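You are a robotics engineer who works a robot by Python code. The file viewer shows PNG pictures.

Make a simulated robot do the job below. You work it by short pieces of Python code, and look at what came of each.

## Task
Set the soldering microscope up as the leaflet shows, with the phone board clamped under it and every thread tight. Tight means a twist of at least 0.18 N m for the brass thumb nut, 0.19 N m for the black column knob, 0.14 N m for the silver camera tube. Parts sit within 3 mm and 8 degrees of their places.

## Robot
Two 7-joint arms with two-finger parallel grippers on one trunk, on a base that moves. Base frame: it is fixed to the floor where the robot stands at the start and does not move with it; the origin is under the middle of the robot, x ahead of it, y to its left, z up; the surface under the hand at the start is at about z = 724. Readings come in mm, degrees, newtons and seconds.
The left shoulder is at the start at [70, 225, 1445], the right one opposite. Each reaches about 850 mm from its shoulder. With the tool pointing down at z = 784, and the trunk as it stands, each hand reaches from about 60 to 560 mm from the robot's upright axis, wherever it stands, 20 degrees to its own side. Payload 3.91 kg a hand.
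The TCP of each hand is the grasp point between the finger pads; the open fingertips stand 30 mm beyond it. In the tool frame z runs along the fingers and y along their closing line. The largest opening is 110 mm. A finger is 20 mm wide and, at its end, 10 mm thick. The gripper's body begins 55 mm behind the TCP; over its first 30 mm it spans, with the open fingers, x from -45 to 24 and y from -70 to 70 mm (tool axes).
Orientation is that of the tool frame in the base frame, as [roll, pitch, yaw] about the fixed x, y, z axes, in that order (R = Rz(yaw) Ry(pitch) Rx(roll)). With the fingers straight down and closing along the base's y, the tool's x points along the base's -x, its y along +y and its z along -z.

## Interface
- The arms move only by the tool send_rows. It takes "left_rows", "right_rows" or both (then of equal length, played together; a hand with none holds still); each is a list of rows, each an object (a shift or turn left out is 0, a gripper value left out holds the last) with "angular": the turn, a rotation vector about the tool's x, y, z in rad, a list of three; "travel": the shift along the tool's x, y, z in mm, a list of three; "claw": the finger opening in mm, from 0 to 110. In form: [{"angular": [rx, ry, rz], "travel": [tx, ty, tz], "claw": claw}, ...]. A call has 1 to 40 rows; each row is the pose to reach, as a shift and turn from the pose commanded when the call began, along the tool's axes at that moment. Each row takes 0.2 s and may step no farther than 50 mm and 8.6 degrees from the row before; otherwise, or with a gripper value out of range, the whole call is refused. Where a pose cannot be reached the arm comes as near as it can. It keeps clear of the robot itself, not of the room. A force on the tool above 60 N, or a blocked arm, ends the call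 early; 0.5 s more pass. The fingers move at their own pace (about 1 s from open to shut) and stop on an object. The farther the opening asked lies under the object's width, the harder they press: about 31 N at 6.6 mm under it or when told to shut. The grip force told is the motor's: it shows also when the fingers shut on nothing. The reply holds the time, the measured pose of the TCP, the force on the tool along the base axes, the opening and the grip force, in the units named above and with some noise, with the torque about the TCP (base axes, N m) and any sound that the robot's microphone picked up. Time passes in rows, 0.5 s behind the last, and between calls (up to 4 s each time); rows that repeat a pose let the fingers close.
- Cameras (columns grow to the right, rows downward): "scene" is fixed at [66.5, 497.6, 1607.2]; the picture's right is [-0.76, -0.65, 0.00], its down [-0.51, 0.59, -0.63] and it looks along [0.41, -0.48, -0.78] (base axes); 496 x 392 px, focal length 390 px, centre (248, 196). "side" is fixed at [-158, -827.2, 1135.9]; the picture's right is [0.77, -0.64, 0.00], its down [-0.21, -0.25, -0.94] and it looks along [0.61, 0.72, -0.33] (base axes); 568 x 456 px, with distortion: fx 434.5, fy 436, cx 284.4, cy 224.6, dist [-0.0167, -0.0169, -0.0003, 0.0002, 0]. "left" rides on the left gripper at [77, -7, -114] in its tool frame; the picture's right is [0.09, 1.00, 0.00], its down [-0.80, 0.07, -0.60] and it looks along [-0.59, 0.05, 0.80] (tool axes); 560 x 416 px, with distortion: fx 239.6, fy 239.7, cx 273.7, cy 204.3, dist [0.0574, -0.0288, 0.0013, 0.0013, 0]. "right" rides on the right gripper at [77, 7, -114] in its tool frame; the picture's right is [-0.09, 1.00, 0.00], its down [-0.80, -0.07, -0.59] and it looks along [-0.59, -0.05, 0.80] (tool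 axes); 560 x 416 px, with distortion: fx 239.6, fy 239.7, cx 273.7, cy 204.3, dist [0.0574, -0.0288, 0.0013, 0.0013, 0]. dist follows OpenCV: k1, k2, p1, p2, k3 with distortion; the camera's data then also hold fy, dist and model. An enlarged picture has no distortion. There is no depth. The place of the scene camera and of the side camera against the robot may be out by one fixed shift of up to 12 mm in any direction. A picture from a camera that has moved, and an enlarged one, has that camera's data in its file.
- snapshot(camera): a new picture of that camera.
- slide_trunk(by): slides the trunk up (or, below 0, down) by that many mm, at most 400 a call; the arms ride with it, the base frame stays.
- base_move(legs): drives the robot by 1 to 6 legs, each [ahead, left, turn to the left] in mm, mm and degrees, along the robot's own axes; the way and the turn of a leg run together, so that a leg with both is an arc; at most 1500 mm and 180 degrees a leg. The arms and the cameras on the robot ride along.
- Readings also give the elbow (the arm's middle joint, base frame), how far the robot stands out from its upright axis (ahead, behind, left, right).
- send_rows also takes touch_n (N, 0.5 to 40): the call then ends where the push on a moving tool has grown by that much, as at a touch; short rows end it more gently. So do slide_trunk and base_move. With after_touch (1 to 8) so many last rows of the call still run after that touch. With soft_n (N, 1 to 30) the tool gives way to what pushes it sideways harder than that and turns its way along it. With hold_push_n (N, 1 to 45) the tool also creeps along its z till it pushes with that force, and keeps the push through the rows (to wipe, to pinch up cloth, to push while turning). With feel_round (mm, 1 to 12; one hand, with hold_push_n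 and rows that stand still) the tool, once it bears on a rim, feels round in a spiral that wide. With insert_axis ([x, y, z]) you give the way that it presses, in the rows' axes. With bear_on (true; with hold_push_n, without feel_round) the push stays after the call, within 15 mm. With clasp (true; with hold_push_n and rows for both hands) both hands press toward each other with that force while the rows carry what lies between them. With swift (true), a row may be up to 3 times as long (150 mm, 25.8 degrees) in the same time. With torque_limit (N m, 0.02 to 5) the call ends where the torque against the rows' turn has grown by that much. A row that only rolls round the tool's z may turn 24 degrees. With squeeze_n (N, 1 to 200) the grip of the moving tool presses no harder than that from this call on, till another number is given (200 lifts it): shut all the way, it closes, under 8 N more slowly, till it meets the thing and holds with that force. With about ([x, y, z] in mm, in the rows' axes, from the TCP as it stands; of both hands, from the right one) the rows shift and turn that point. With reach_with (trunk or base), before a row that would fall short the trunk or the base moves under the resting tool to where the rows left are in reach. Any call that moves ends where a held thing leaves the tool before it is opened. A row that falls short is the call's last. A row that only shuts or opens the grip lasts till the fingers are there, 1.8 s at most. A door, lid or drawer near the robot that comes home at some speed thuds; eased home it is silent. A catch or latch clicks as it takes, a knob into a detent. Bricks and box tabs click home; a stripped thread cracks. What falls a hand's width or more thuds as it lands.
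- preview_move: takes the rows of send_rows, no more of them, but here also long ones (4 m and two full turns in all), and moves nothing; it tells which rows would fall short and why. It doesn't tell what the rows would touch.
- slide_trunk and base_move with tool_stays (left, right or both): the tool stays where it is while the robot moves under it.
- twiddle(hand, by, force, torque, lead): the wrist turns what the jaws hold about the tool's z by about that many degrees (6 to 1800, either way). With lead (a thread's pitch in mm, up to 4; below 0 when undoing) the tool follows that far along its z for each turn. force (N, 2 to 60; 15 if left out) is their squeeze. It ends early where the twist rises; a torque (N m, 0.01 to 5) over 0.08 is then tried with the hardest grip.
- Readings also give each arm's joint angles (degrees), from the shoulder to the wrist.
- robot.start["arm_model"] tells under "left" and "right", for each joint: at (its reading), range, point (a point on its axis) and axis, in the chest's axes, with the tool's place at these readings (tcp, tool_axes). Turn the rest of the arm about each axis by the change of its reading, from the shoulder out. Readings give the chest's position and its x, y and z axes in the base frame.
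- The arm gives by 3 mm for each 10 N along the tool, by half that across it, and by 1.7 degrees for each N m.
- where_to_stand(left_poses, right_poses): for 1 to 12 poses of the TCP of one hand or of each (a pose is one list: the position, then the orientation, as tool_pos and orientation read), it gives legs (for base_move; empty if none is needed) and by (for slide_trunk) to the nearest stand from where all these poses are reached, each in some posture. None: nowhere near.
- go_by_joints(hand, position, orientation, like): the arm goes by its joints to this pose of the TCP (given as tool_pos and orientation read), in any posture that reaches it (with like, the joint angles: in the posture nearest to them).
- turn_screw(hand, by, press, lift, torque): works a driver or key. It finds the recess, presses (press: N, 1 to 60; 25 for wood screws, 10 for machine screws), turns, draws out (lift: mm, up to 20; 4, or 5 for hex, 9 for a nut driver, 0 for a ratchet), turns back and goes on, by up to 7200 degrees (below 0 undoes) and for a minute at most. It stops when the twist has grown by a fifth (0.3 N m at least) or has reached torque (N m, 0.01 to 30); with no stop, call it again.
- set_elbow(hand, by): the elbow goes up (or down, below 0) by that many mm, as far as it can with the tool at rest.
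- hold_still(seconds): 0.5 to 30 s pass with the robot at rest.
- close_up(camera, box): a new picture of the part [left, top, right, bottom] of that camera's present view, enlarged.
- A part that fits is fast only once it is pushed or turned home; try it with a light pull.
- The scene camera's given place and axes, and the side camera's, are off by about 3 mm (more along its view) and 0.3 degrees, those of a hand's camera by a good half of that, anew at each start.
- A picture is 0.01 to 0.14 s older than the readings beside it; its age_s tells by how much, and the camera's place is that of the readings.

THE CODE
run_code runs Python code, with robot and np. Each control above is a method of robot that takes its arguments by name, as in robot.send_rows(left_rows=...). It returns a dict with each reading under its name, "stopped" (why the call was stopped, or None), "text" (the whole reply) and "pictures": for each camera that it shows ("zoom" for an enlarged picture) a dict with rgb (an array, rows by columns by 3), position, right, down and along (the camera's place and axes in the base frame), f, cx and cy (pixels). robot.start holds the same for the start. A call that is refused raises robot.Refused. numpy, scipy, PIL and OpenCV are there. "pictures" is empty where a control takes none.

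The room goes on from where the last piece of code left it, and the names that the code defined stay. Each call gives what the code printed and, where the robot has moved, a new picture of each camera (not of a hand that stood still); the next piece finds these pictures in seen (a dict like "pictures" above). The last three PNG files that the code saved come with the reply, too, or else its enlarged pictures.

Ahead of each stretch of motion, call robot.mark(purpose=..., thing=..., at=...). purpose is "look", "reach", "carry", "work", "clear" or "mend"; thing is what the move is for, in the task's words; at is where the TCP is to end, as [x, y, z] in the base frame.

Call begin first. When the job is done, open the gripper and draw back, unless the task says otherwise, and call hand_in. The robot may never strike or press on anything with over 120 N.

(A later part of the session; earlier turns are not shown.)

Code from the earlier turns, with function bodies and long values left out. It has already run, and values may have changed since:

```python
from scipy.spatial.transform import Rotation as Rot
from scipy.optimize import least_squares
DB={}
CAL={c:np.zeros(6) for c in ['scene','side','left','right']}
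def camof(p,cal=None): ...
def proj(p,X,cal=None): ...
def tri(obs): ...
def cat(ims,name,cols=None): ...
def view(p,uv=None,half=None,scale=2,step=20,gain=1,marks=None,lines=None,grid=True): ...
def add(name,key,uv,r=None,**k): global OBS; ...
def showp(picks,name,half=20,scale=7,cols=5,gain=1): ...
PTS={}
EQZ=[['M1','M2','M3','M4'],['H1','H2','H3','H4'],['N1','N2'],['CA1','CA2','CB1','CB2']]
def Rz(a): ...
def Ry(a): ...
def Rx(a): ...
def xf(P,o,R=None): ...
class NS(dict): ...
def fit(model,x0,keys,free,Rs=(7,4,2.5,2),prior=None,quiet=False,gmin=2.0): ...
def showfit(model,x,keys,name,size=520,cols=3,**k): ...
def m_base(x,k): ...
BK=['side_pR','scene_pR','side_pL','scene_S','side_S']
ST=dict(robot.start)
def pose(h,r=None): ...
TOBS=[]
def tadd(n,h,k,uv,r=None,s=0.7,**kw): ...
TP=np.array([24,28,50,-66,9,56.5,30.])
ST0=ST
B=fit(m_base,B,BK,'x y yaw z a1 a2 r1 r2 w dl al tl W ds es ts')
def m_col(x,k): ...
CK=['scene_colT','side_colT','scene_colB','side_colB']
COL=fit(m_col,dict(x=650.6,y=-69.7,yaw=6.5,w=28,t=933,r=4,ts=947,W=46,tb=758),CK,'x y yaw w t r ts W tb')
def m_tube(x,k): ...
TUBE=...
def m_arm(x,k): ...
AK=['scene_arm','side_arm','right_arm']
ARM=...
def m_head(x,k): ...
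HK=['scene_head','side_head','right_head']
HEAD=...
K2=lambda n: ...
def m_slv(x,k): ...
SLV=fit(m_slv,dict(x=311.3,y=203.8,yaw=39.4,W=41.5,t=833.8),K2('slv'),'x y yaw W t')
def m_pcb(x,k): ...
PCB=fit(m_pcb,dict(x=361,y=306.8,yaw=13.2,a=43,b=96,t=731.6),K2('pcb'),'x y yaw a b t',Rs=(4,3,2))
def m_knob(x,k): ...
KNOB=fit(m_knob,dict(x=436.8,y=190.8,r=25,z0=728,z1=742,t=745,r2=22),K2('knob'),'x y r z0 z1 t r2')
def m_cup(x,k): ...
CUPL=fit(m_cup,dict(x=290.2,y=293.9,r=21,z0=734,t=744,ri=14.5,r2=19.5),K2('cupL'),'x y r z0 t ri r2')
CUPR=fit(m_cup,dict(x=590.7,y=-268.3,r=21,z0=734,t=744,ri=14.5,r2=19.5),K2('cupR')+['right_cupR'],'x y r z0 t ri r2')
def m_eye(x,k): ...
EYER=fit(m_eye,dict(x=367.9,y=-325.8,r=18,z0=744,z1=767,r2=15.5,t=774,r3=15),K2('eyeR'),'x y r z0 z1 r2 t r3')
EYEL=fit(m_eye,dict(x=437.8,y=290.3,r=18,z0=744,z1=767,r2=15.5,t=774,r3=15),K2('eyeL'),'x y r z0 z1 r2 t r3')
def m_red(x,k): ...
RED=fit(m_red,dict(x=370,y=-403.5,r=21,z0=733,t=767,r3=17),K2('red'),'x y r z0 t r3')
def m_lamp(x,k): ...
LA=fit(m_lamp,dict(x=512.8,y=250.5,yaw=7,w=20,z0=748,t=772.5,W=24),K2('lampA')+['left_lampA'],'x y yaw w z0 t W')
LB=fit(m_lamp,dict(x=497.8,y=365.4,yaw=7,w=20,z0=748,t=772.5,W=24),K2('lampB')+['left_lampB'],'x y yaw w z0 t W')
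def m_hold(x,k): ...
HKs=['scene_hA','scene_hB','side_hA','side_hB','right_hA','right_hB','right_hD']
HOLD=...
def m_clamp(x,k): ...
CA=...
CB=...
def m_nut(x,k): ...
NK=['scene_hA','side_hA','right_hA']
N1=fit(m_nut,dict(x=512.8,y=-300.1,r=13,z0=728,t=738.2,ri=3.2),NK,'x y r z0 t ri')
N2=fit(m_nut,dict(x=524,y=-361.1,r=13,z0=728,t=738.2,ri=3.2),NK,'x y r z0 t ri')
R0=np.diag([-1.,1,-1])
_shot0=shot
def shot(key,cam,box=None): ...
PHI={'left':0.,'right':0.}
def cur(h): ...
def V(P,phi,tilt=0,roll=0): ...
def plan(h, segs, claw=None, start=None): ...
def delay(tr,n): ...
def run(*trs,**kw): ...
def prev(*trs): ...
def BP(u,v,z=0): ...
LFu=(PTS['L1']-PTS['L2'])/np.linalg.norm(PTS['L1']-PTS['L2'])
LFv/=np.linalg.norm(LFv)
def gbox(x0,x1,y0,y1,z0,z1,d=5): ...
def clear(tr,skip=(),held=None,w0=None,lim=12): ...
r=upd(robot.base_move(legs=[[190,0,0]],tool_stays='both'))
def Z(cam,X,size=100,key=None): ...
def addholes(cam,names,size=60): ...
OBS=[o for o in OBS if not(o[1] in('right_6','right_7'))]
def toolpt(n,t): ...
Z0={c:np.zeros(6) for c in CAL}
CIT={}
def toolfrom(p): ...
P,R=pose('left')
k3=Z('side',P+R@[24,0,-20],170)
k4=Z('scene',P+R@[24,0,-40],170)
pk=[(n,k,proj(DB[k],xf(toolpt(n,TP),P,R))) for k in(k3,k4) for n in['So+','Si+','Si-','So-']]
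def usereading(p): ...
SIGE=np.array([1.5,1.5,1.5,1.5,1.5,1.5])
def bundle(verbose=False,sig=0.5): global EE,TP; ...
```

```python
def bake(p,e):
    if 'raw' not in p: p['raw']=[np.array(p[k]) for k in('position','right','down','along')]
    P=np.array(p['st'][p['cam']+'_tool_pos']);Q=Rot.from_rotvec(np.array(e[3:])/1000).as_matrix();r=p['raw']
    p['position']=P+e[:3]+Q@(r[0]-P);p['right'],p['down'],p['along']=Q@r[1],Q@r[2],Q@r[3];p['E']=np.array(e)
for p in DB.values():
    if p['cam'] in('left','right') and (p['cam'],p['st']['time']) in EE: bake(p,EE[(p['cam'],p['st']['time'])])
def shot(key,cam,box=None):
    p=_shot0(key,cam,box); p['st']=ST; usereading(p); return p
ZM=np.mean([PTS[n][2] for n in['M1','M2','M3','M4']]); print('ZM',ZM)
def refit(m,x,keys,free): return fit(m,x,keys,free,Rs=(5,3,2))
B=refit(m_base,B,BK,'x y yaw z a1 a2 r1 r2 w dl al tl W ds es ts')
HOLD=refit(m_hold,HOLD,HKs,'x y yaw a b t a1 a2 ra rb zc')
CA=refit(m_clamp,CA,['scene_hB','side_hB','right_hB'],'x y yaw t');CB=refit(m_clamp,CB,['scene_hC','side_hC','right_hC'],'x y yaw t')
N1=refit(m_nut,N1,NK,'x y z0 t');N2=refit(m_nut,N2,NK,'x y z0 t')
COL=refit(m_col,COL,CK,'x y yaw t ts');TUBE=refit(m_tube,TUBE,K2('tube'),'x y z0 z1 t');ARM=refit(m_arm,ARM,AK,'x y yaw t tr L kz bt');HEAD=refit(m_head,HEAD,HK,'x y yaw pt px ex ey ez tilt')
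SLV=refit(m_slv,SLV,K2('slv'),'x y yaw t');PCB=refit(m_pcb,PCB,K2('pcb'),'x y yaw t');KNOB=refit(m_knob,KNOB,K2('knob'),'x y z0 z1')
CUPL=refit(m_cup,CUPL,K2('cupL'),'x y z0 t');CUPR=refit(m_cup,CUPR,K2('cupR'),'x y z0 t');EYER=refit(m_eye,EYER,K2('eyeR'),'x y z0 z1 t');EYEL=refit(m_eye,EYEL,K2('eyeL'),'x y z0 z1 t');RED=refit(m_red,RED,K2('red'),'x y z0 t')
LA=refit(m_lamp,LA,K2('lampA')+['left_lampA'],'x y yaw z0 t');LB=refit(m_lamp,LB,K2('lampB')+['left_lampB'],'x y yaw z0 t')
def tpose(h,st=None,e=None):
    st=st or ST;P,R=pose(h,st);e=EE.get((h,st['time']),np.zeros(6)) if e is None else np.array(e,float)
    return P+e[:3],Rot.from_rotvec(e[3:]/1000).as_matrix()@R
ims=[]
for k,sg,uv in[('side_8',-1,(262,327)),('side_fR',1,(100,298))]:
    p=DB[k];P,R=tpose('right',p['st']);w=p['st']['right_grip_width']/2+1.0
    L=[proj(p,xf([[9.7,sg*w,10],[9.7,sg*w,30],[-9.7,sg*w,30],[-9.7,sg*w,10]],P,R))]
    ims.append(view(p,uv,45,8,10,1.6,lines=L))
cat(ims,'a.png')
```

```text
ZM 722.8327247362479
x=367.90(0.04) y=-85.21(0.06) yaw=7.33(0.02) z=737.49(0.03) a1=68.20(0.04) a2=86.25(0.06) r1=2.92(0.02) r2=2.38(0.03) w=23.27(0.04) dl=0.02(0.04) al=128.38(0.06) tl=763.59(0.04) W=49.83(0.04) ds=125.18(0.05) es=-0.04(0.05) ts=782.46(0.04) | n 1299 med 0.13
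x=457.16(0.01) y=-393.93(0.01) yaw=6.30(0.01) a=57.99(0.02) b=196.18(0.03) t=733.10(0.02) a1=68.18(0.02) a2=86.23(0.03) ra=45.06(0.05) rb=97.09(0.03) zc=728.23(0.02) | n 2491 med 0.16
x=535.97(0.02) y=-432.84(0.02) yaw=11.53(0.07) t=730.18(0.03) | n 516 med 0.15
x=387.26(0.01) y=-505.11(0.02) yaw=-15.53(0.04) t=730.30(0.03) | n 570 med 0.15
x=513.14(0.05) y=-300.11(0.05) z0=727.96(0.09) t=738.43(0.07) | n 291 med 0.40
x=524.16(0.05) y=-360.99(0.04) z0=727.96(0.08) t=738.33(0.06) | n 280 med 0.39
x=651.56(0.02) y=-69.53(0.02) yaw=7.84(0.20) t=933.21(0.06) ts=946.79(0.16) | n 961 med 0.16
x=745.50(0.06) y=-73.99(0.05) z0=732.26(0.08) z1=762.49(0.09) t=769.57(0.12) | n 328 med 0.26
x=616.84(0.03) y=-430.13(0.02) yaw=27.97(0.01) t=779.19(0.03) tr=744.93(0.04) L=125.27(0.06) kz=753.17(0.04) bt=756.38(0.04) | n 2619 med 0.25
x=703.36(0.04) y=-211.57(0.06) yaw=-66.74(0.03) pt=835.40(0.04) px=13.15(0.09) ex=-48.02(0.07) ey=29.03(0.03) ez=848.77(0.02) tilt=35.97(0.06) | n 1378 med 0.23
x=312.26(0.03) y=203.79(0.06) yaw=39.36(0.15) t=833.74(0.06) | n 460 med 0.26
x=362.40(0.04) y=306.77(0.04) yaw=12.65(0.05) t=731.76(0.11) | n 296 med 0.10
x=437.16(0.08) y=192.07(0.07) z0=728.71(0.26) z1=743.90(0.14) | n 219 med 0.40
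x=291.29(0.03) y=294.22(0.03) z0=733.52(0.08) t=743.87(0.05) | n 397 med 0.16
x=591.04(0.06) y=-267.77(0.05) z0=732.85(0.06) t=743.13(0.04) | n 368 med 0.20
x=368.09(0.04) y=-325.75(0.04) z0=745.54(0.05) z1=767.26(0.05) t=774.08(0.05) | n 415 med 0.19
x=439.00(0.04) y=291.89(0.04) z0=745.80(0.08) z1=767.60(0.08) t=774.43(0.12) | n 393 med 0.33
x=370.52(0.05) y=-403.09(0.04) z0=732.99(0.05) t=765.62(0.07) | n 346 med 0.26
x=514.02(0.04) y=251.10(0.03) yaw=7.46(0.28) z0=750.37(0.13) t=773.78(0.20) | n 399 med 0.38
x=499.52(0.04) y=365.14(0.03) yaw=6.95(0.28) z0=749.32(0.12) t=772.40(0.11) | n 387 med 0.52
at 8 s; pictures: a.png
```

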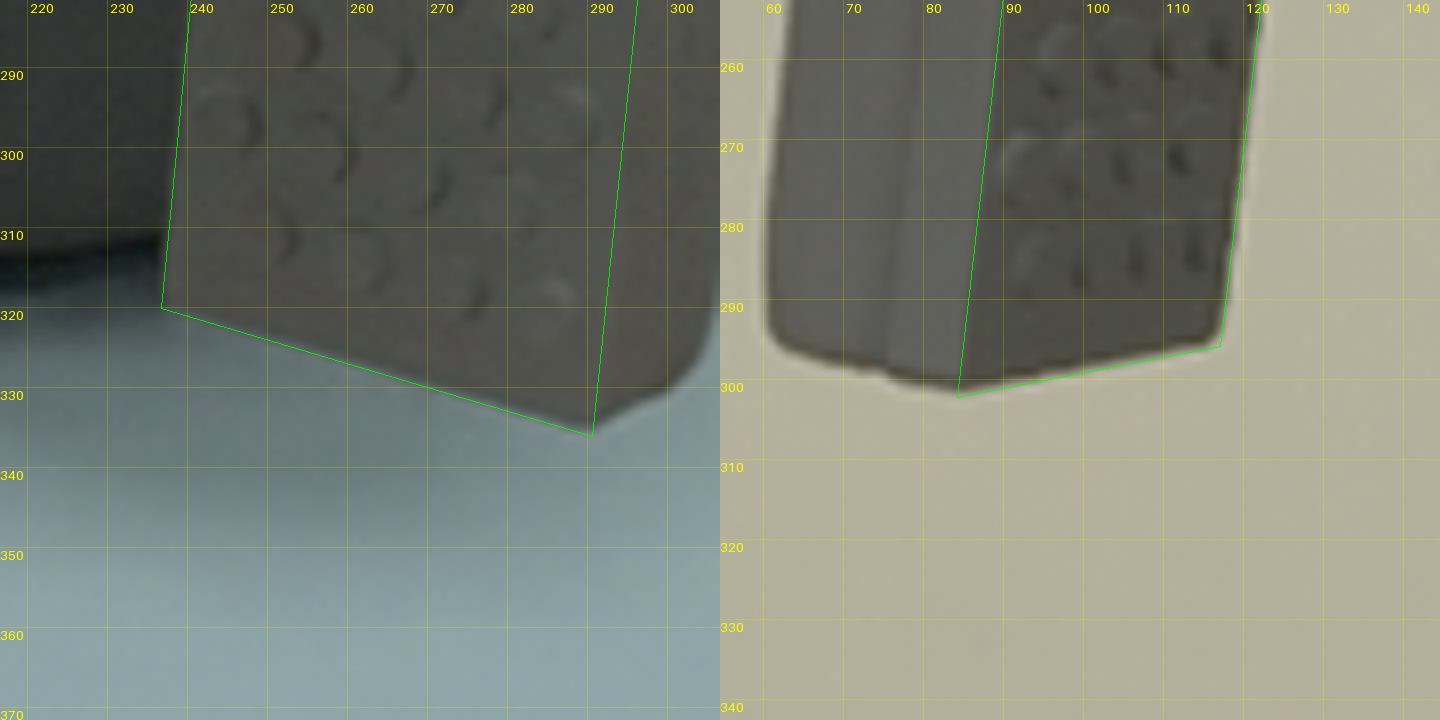

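```python
EC={'right':EE[('right',8.0)][:3].copy(),'left':EE[('left',8.0)][:3].copy()}
def W(h,P,phi,tilt=0,roll=0): return V(np.array(P,float)-EC[h],phi,tilt,roll)
def see(h,items,free='ex ey ez',Rs=(24,14,7,4,2.5),name='a.png',keep=True,show=True,prior=None,size=520):
    # items: [(model,x,[keys])] known things; fits the hand's true offset from its reading
    keys=[k for it in items for k in it[2]]; P=np.array(ST[h+'_tool_pos'])
    for k in keys: bake(DB[k],np.zeros(6))
    def m(y,k):
        Q=Rot.from_rotvec(np.radians([y.rx,y.ry,y.rz])).as_matrix();e=np.array([y.ex,y.ey,y.ez]);S=[]
        for mod,x,ks in items:
            if k in ks:
                for sh in mod(NS(x),k):
                    f=sh[2] if len(sh)>2 else None
                    S.append((sh[0],(sh[1]-P-e)@Q+P,(lambda X,q,p,f=f:f((X-P)@Q.T+P+e,q,p)) if f else None))
        return S
    y=fit(m,dict(ex=EC[h][0],ey=EC[h][1],ez=EC[h][2],rx=0,ry=0,rz=0),keys,free,Rs=Rs,prior=prior or dict(ex=2,ey=2,ez=1.5,rx=.05,ry=.05,rz=.15))
    if show: showfit(m,y,keys,name,size)
    e=np.r_[y.ex,y.ey,y.ez,np.radians([y.rx,y.ry,y.rz])*1000]
    for k in keys: bake(DB[k],e)
    if keep: EC[h]=e[:3].copy(); EE[(h,ST['time'])]=e
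    P,R=tpose(h,e=e); print('true tool',P,'phi %.2f'%(cur(h)[3]+y.rz))
    return y
t=plan('right',[(W('right',[HOLD.x,HOLD.y,ZM+31],90+HOLD.yaw),0,32)])
clear(t,skip=['table']); run(t)
ka=shot('hk1','right',[170,0,400,170])
see('right',[(m_hold,HOLD,['hk1'])])
```

```text
clear right 6 rows {'holder': (9.8, 5), 'red': (11.6, 5)}
t=8.6 stop=stopped in row 1 (left hand): the arm was blocked (arm near the robot's body); the commanded pose is now the measured one
 right P[456.1, -395.5, 850.7] O[179.7, 0.0, -83.9] F[0.2, -0.3, 0.7] T[-0.04, 0.02, 0.0] w=75.9 g=0.0 q[6, 8, 27, 76, -37, -83, -87] 
 chest [15.4, -0.9, 1390.1] ["right joints allow a turn about the tool's z of: [360.0, -160.0]", 'stops so far: 2', "stopped in row 1 (left hand): the arm was blocked (arm near the robot's body); the commanded pose is now the measured one"]
 err right [-0.96 -1.75 95.65 -0.2  -0.    0.3 ]
ex=0.03(0.02) ey=-0.01(0.03) ez=-1.34(0.14) | n 373 med 0.16
true tool [ 456.13 -395.51  849.36] phi 96.10
at 9 s; pictures: scene, side, a.png
```

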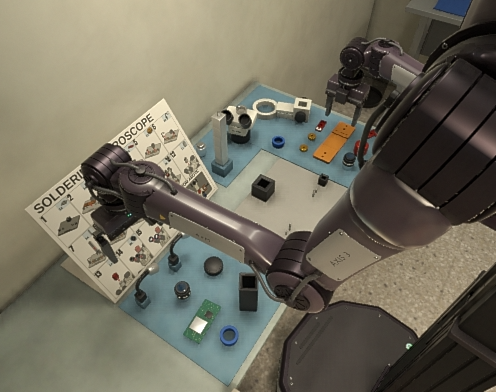

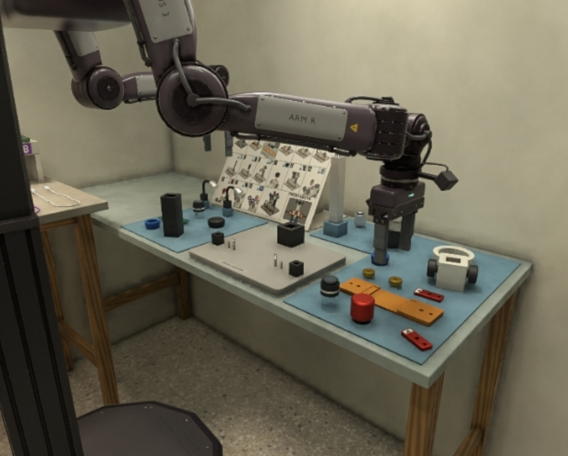

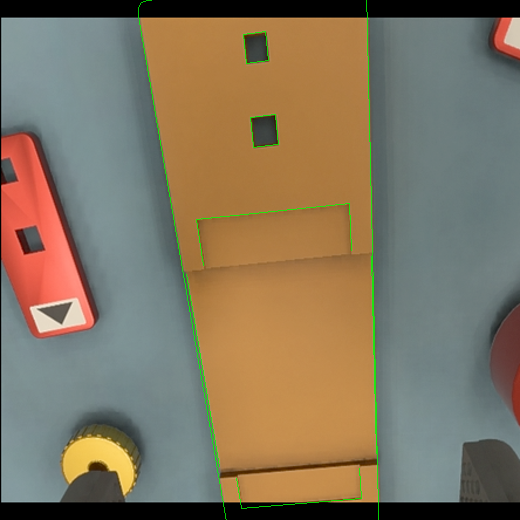

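```python
print(ST['text'])
tR=plan('right',[(W('right',[HOLD.x,HOLD.y,ZM+31],90+HOLD.yaw),0,32)])
tL=plan('left',[(W('left',[PCB.x,PCB.y,860],PCB.yaw-90),)],claw=[(2,62)])
clear(tL);prev(tL,tR);prev(tR)
k=Z('scene',[480,300,1080],400); k2=Z('side',[450,300,1080],400)
cat([view(DB[k],scale=1.5,grid=False,gain=1.6),view(DB[k2],scale=1.5,grid=False,gain=1.6)],'a.png')
```

```text
time: 8.6
left_tool_pos: [527.4, 312.2, 933.7]
left_orientation: [179.9, -0.1, -180.0]
left_force: [-0.6, 0.6, 0.0]
left_torque: [0.01, 0.04, 0.01]
left_grip_width: 109.8
left_gripper_force: 0.0
left_joint angles: [13.6, 2.6, 11.1, 83.0, -1.4, -96.8, -10.1]
left_elbow: [169.0, 241.0, 1103.8]
right_tool_pos: [456.1, -395.5, 850.7]
right_orientation: [179.7, 0.0, -83.9]
right_force: [0.2, -0.3, 0.7]
right_torque: [-0.04, 0.02, 0.0]
right_grip_width: 75.9
right_gripper_force: 0.0
right_joint angles: [6.3, 7.8, 26.6, 75.5, -37.0, -83.3, -86.6]
right_elbow: [128.8, -274.4, 1094.4]
right joints allow a turn about the tool's z of: [360.0, -160.0]
trunk travel left (down, up): [-885.0, 55.0]
robot x, y, heading: [7.7, -1.6, 0.0]
stands out: [561.0, 265.0, 382.0, 497.0]
chest position: [15.4, -0.9, 1390.1]
chest axes: [[1.0, 0.0, -0.0034], [0.0, 1.0, 0.0004], [0.0034, -0.0004, 1.0]]
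stops so far: 2
stopped in row 1 (left hand): the arm was blocked (arm near the robot's body); the commanded pose is now the measured one
clear left 13 rows {}
13 rows: every row is in reach
6 rows: every row is in reach
at 9 s; pictures: scene, side, a.png
```

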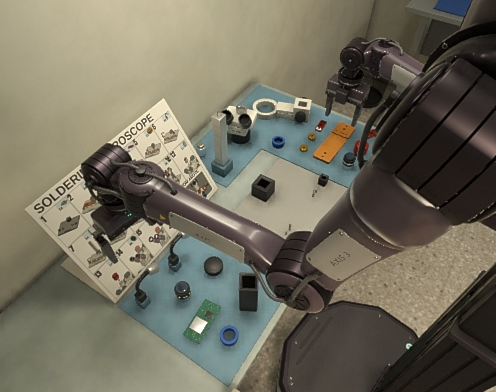

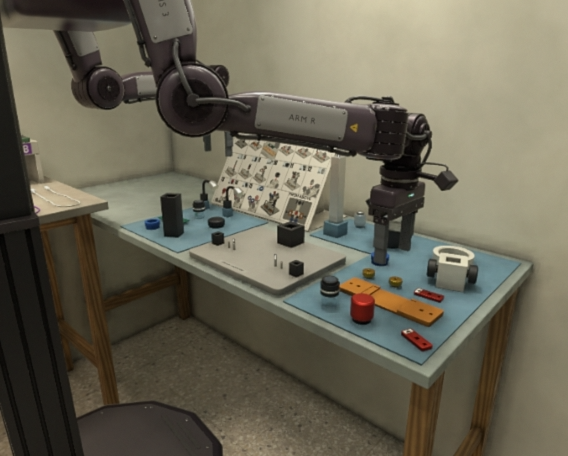

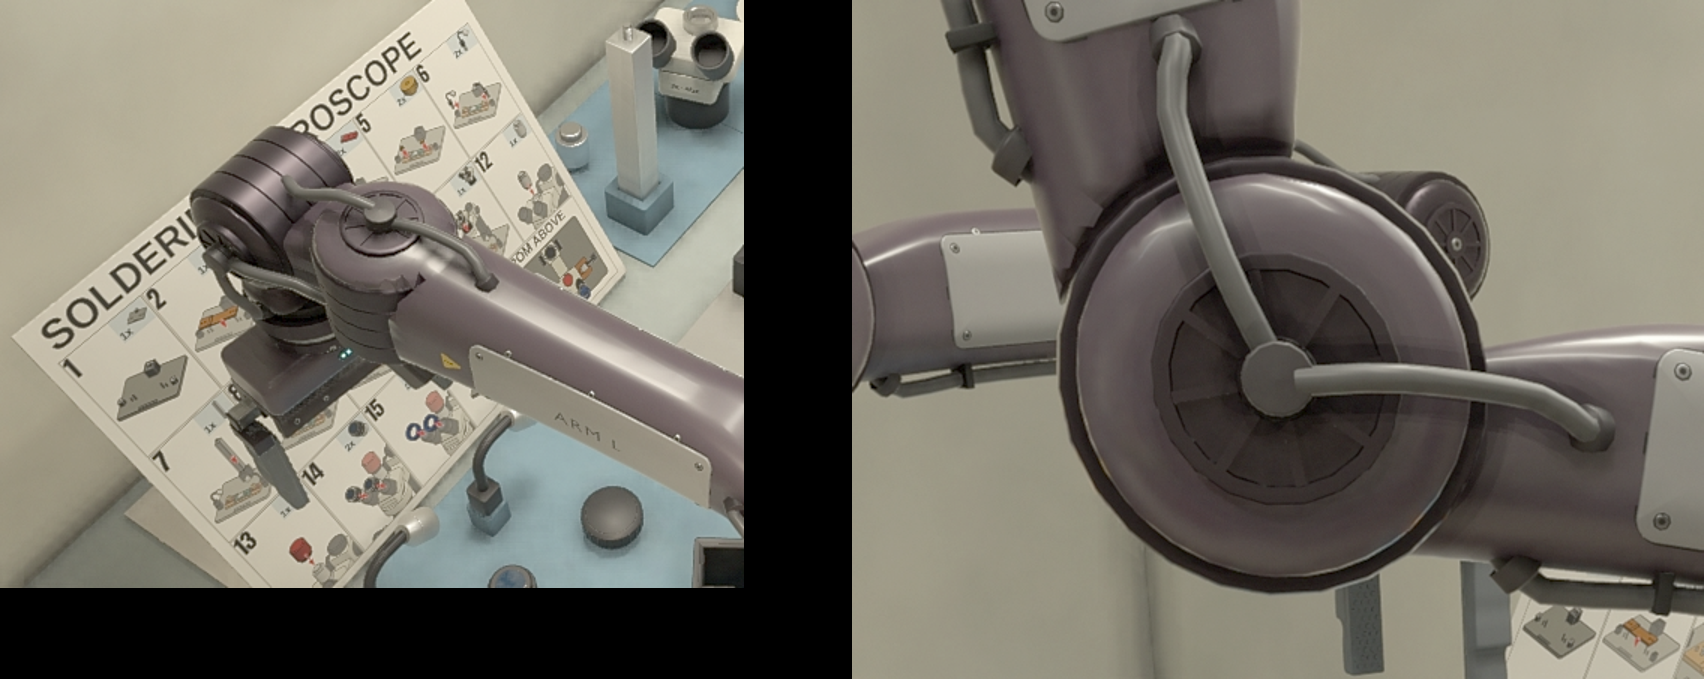

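```python
robot.mark(purpose='reach',thing='orange board holder (right hand), phone board (left hand)',at=[457,-394,755])
r=run(tL,delay(tR,6))
if not r['stopped']:
    shot('hk1','right',[130,0,430,222])
    see('right',[(m_hold,HOLD,['hk1'])])
```

```text
t=12.2 stop=None
 left P[361.1, 307.3, 858.6] O[-180.0, 0.0, 102.7] F[-0.2, -0.6, -0.2] T[-0.02, 0.03, 0.03] w=62.4 g=0.0 q[-14, -2, 23, 100, -40, -85, -60]
 right P[456.8, -393.2, 753.9] O[179.8, 0.0, -83.9] F[0.7, 0.8, 0.8] T[0.02, -0.05, -0.03] w=75.9 g=0.1 q[11, 15, 13, 52, -27, -64, -88] 
 chest [14.6, -0.5, 1389.4] ["left joints allow a turn about the tool's z of: [190.0, -240.0]", "right joints allow a turn about the tool's z of: [360.0, -200.0]", 'stops so far: 2']
 err left [-1.31  0.53 -0.85  0.05 -0.    0.  ]
 err right [-0.33  0.72 -1.27 -0.2  -0.    0.2 ]
ex=-0.19(0.01) ey=-0.14(0.02) ez=-0.42(0.07) | n 356 med 0.15
true tool [ 456.61 -393.34  753.48] phi 96.10
at 12 s; pictures: scene, right, left, side, a.png
```

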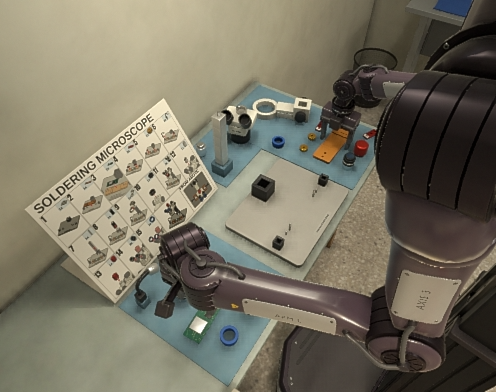

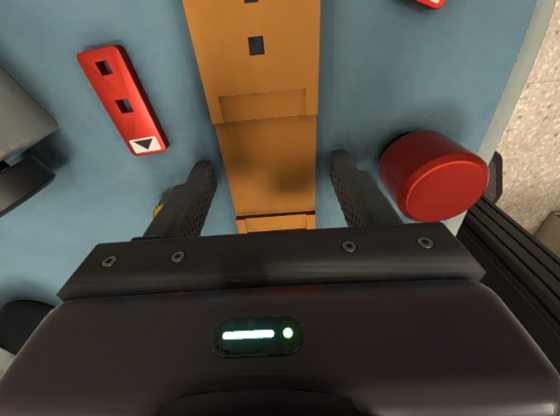

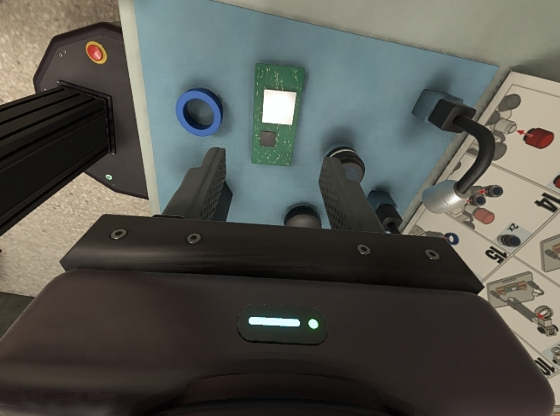

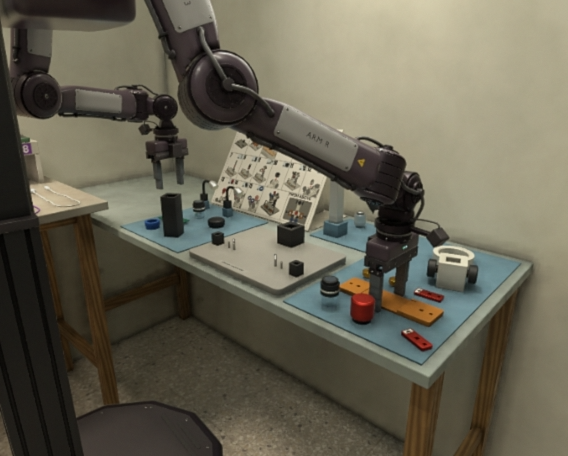

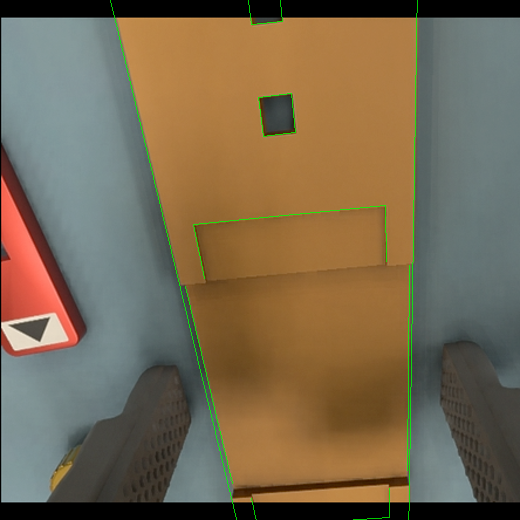

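```python
kk=[Z('scene',BP(0,100,750),100,'scene_pL'),Z('scene',BP(0,-100,750),100,'scene_pR2'),Z('scene',BP(125,0,765),100,'scene_S2')]
B=NS(B,all=1); BK=['side_pR','side_pL','side_S']+kk
B=refit(m_base,B,BK,'x y yaw z a1 a2 r1 r2 w dl al tl W ds es ts')
Z('scene',PTS['L2']+LFu*250+LFv*200,170,'leaf1'); view(DB['leaf1'],scale=2.2,grid=False).rotate(-38,expand=False).save('b.png')
def grip(tr,w,n=2):
    t=delay(tr,n); t['W'][0]=w; return t
def heldpts(P,h): 
    p,R=tpose(h); return (P-p)@R
HP=heldpts(xf(gbox(-29,29,-98,98,ZM,733),[HOLD.x,HOLD.y,0],HOLD.yaw),'right')
c=cur('right'); gz=tpose('right')[0][2]-ZM
off=tpose('right')[0][:2]-[HOLD.x,HOLD.y]; along=off@Rz(HOLD.yaw)[:2,1]
tgt=BP(0,along,770.5+gz)
t=plan('right',[(c+[0,0,68,0,0,0],0,30),(W('right',[tgt[0],tgt[1],c[2]+68],90+B.yaw),2),(W('right',tgt,90+B.yaw),2,15)])
clear(t,skip=['holder','table'],held=HP,w0=58)
robot.mark(purpose='carry',thing='orange board holder',at=list(BP(0,0,768)))
r=run(grip(t,48))
```

```text
x=367.84(0.03) y=-85.31(0.03) yaw=7.36(0.01) z=737.51(0.03) a1=68.15(0.03) a2=86.19(0.05) r1=2.92(0.02) r2=2.38(0.03) w=23.30(0.04) dl=0.01(0.04) al=128.29(0.04) tl=763.63(0.04) W=49.84(0.04) ds=125.26(0.04) es=-0.01(0.05) ts=782.46(0.04) | n 1389 med 0.13
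clear right 14 rows {'held:studL': (4.9, 14), 'held:studR': (4.9, 14)}
t=16.5 stop=None
 right P[367.7, -85.0, 801.4] O[-179.8, -0.1, -82.6] F[-0.3, -0.8, -0.8] T[-0.01, -0.02, 0.02] w=57.6 g=28.8 q[-7, 7, -27, 87, -14, -77, -57] 
 chest [14.9, -0.1, 1388.9] ["right joints allow a turn about the tool's z of: [110.0, -240.0]", 'stops so far: 2']
 err right [-0.25 -0.47 -0.17  0.04 -0.1  -0.2 ]
at 17 s; pictures: scene, right, side, b.png
```

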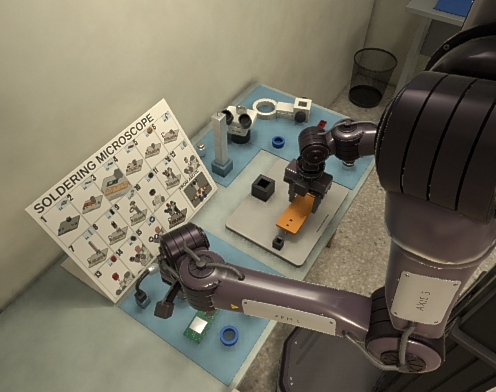

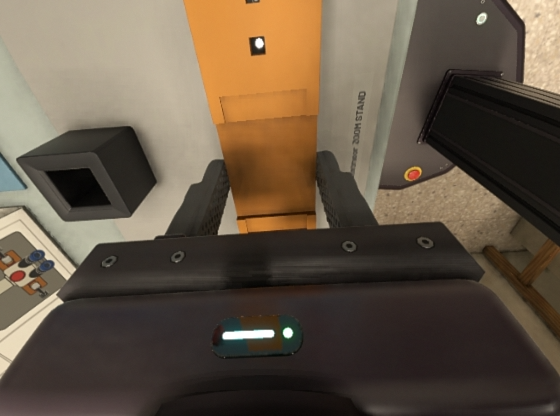

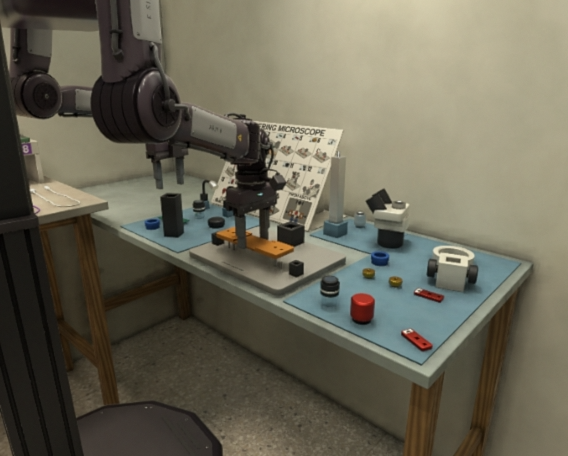

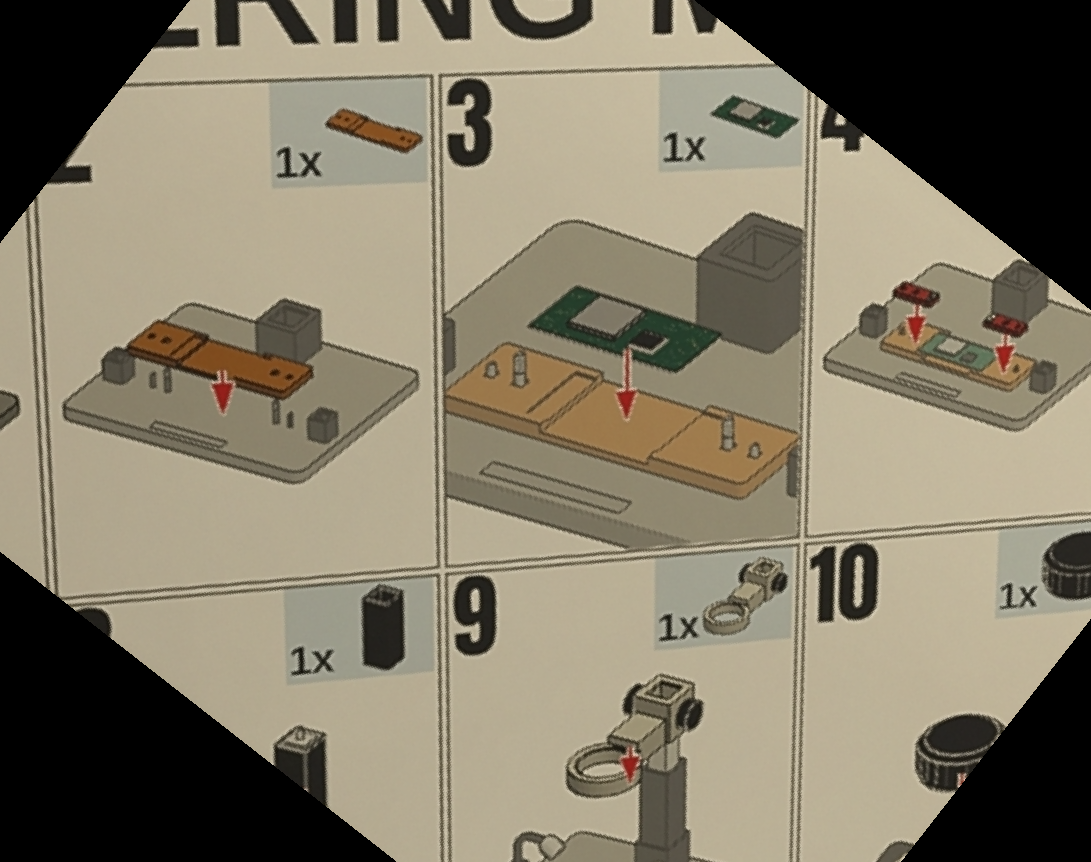

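```python
def posed(mod,x,sel=None):
    o=np.array([x['x'],x['y'],ZM]);Q0=Rz(x.get('yaw',0))
    def m(y,k):
        Q=Rz(y.yaw)@Ry(y.ry)@Rx(y.rx)@Q0.T;t=np.array([y.X,y.Y,y.Z]);S=[]
        for i,sh in enumerate(mod(NS(x),k)):
            if sel and i not in sel: continue
            f=sh[2] if len(sh)>2 else None
            S.append((sh[0],(sh[1]-o)@Q.T+t,(lambda X,q,p,f=f:f((X-t)@Q+o,q,p)) if f else None))
        return S
    return m
def where(mod,x,P,yaw,keys,free='X Y Z yaw rx ry',rx=0,ry=0,name='a.png',sel=None,Rs=(7,4,2.5,2),prior=None,size=520,show=True):
    m=posed(mod,x,sel); y=fit(m,dict(X=P[0],Y=P[1],Z=P[2],yaw=yaw,rx=rx,ry=ry),keys,free,Rs=Rs,prior=prior or dict(X=3,Y=3,Z=3,yaw=2,rx=1,ry=1))
    if show: showfit(m,y,keys,name,size)
    q=(np.array([y.X,y.Y,0])-[B.x,B.y,0])@Rz(B.yaw); print('in plate axes: u=%.2f v=%.2f z=%.2f dyaw=%.2f'%(q[0],q[1],y.Z,(y.yaw-B.yaw+180)%360-180))
    return y
ks=[Z('scene',BP(0,50,780),100),Z('side',BP(0,-50,780),100),Z('side',BP(0,50,780),100)]
y=where(m_hold,HOLD,BP(0,0,770.3),B.yaw,ks)
shot('hk2','right',[215,0,305,66]); view(DB['hk2'],scale=1.5,grid=False).save('b.png')
```

```text
X=367.60(0.04) Y=-85.06(0.04) Z=770.78(0.02) yaw=7.54(0.03) rx=-0.12(0.02) ry=-0.33(0.04) | n 989 med 0.18
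in plate axes: u=-0.20 v=0.28 z=770.78 dyaw=0.18
at 17 s; pictures: a.png, b.png
```

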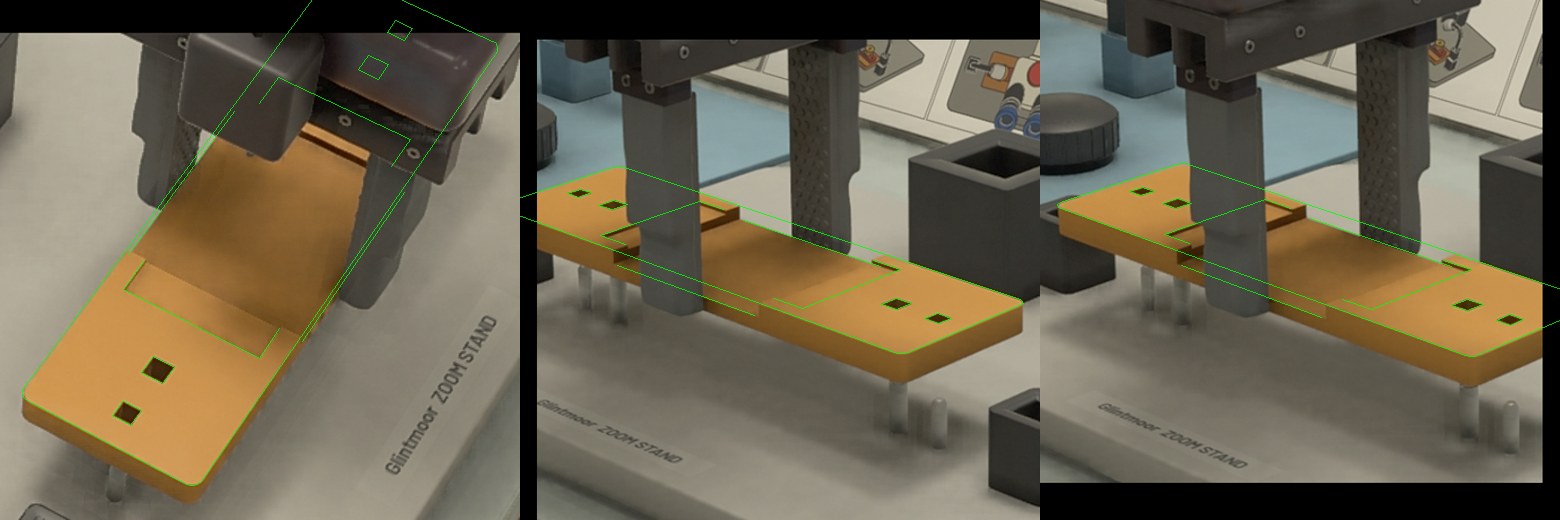

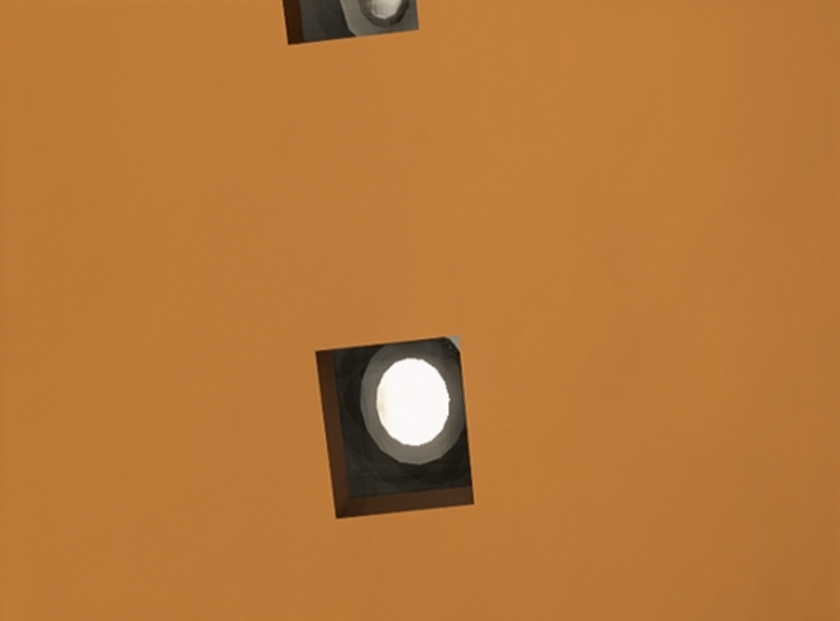

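```python
def lower(h,d,dz,dphi=0,v=5,touch=6,lead=2.5,dtilt=0,droll=0,**kw):
    c=cur(h); a=c+[d[0],d[1],-lead,dphi,dtilt,droll]; b=a.copy(); b[2]=c[2]-dz
    n=max(1,int(np.ceil((dz-lead)/v))); X=[c,a]+[a+(b-a)*(i+1)/n for i in range(n)]
    return run(dict(h=h,X=np.array(X),W=[None]*(len(X)-1)),touch_n=touch,**kw)
r=lower('right',[B.x-y.X,B.y-y.Y],y.Z-B.z+0.6,-0.18)
y=where(m_hold,HOLD,BP(0,0,y.Z-(801.4-r['right_tool_pos'][2])),B.yaw,[Z('scene',BP(0,50,750),100),Z('side',BP(0,-20,750),100)])
```

```text
t=18.5 stop=stopped in row 7 (right hand): the force on the tool changed by as much as was asked; the commanded pose now lies on the row's line, as far along as the tool got
 right P[368.6, -84.1, 781.1] O[-179.6, 0.3, -82.7] F[1.6, -0.5, -1.4] T[0.0, 0.0, -0.05] w=57.6 g=29.0 q[-6, 7, -27, 82, -13, -73, -57] 
 chest [14.9, -0.2, 1388.9] ["right joints allow a turn about the tool's z of: [100.0, -240.0]", 'stops so far: 2', "stopped in row 7 (right hand): the force on the tool changed by as much as was asked; the commanded pose now lies on the row's line, as far along as the tool got"]
 err right [ 0.66  1.15 13.57  0.08  0.4  -0.2 ]
X=367.63(0.07) Y=-84.46(0.10) Z=749.59(0.07) yaw=6.31(0.07) rx=-0.06(0.06) ry=-1.47(0.16) | n 325 med 0.43
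in plate axes: u=-0.10 v=0.87 z=749.59 dyaw=-1.05
at 18 s; pictures: scene, right, side, a.png
```

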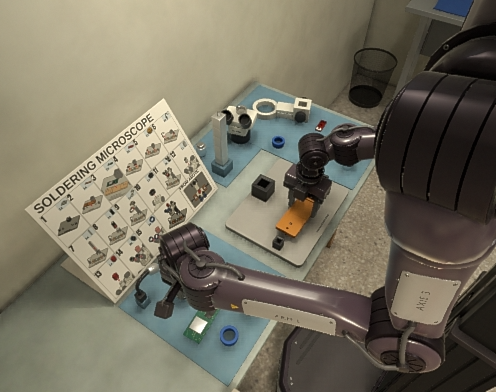

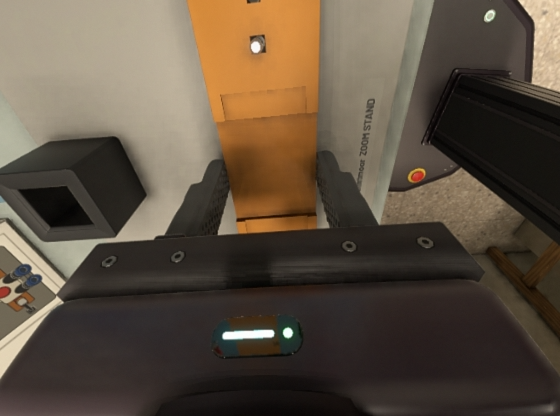

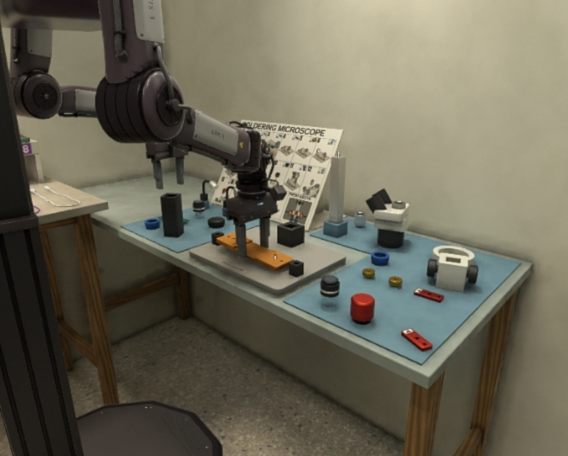

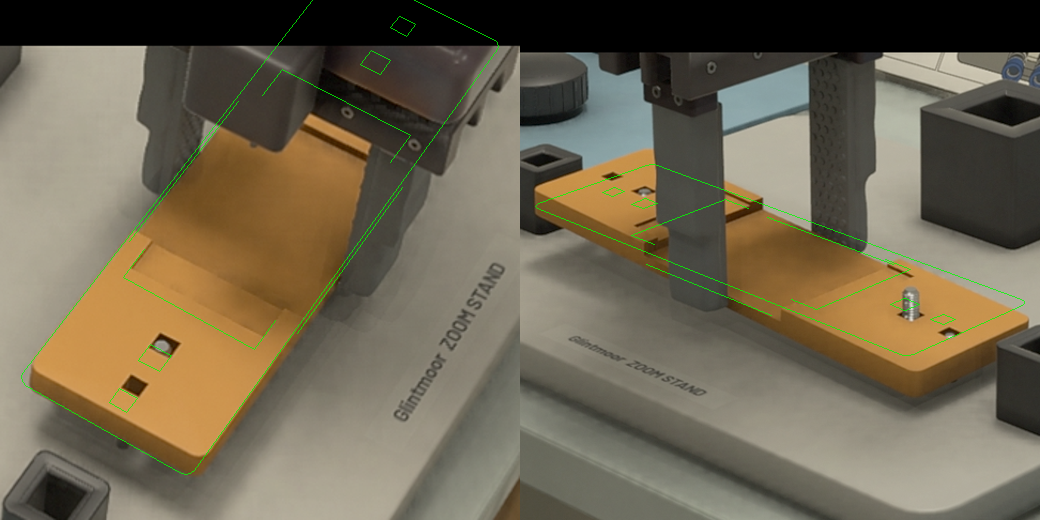

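```python
ks=[Z('scene',BP(0,50,750),100),Z('side',BP(0,-20,750),100),Z('side',BP(0,60,750),100)]
y=where(m_hold,HOLD,BP(0,0,750.3),B.yaw,ks,rx=4,prior=dict(X=3,Y=3,Z=3,yaw=2,rx=3,ry=2),Rs=(10,7,4,2.5,2))
Q=Rz(y.yaw)@Ry(y.ry)@Rx(y.rx)
for v in(86.2,68.2,-68.2,-86.2):
    for z in(0,10.2): print(v,z,((Q@[0,v,z]+[y.X,y.Y,y.Z])-[B.x,B.y,0])@Rz(B.yaw),end=' ')
    print()
shot('hk2','right',[215,0,305,66]); cat([view(DB['hk2'],scale=1.5,grid=False),view(DB[ks[0]],(130,270),(90,80),4,grid=False,gain=1.5)],'b.png')
```

```text
X=367.34(0.04) Y=-85.19(0.04) Z=750.70(0.03) yaw=7.43(0.03) rx=4.01(0.02) ry=-0.88(0.03) | n 1012 med 0.20
in plate axes: u=-0.48 v=0.19 z=750.70 dyaw=0.07
86.2 0 [ -0.68  86.18 756.73] 86.2 10.2 [ -0.84  85.46 766.91] 
68.2 0 [ -0.64  68.22 755.47] 68.2 10.2 [ -0.8   67.51 765.65] 
-68.2 0 [ -0.32 -67.84 745.93] -68.2 10.2 [ -0.48 -68.56 756.1 ] 
-86.2 0 [ -0.28 -85.8  744.67] -86.2 10.2 [ -0.43 -86.51 754.84]
at 18 s; pictures: a.png, b.png
```

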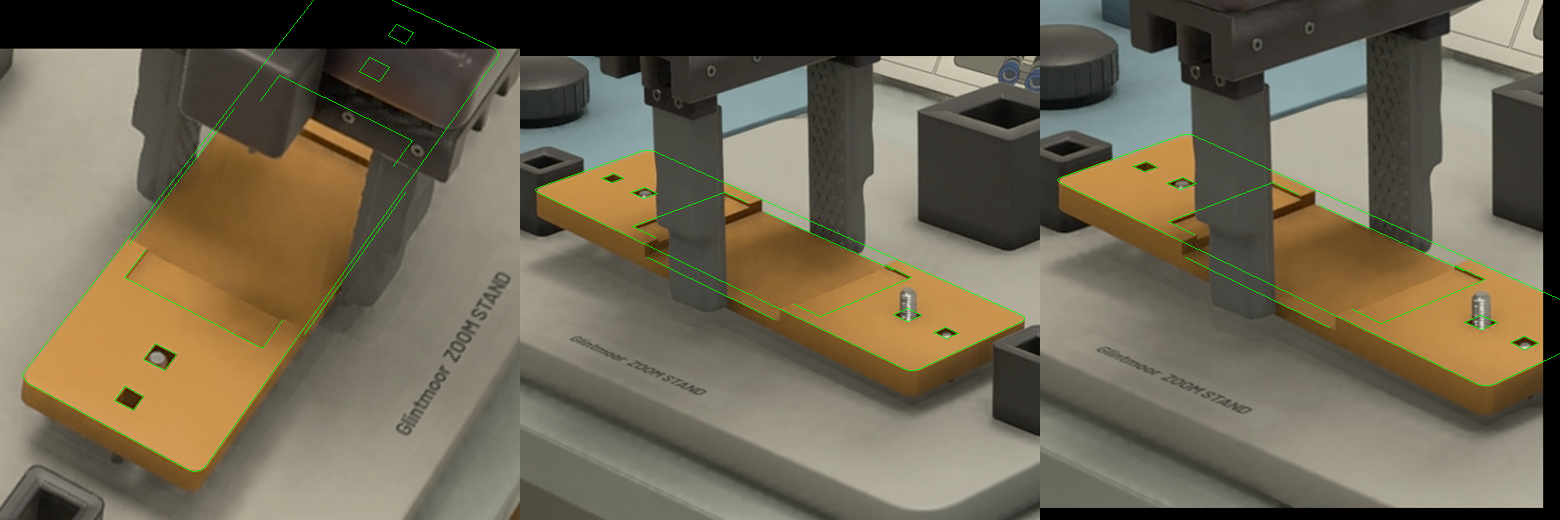

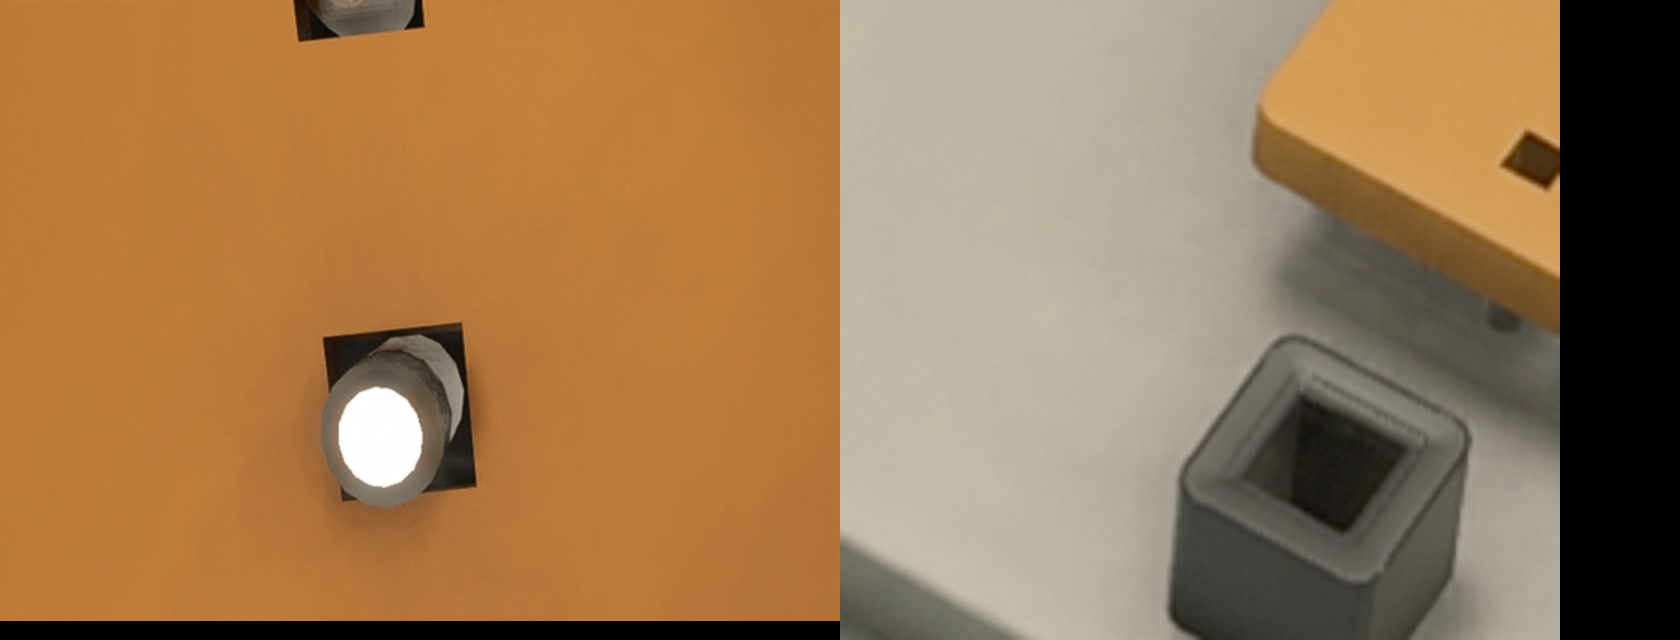

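```python
def to6(h,P,R):
    a=Rot.from_matrix(R@R0).as_euler('ZYX',degrees=True); return np.r_[P,PHI[h]+(a[0]-PHI[h]+180)%360-180,-a[1],a[2]]
def Qof(y): return Rz(y.yaw)@Ry(y.ry)@Rx(y.rx)
def align(h,y,Pt,Qt):
    P,R=pose(h); D=Qt@Qof(y).T; return to6(h,np.array(Pt)+D@(P-[y.X,y.Y,y.Z]),D@R)
def line(h,pts,v=5,w=1.5):
    X=[cur(h)]
    for b in pts:
        a=X[-1]; n=max(1,int(np.ceil(max(np.linalg.norm(b[:3]-a[:3])/v,np.linalg.norm(b[3:]-a[3:])/w)-1e-6))); X+=[a+(b-a)*(i+1)/n for i in range(n)]
    return dict(h=h,X=np.array(X),W=[None]*(len(X)-1))
robot.mark(purpose='mend',thing='orange board holder',at=list(BP(0,0,768)))
a=align('right',y,BP(0,0,747),Rz(B.yaw)); b=a-[0,0,747-B.z+.4,0,0,0]; print(a,b)
r=run(line('right',[a,b],v=3,w=1.3),touch_n=10)
ks=[Z('scene',BP(0,50,750),100),Z('side',BP(0,-20,750),100)]
y=where(m_hold,HOLD,BP(0,0,B.z),B.yaw,ks,prior=dict(X=3,Y=3,Z=3,yaw=2,rx=3,ry=2),Rs=(10,7,4,2.5,2))
```

```text
[369.29 -82.06 777.24  97.22  -3.71   0.47] [369.29 -82.06 767.35  97.22  -3.71   0.47]
t=20.5 stop=None
 right P[368.3, -82.1, 768.4] O[179.4, -4.1, -82.6] F[0.3, -0.9, -0.8] T[-0.05, 0.02, -0.01] w=57.6 g=29.1 q[-2, 8, -34, 78, -9, -74, -54] 
 chest [15.0, -0.2, 1389.0] ["right joints allow a turn about the tool's z of: [100.0, -240.0]", 'stops so far: 2']
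 err right [-0.99 -0.04  1.05  0.18 -0.39  0.13]
X=368.15(0.04) Y=-84.79(0.05) Z=738.07(0.03) yaw=7.41(0.04) rx=0.43(0.02) ry=-0.24(0.05) | n 632 med 0.19
in plate axes: u=0.38 v=0.48 z=738.07 dyaw=0.04
at 21 s; pictures: scene, right, side, a.png
```

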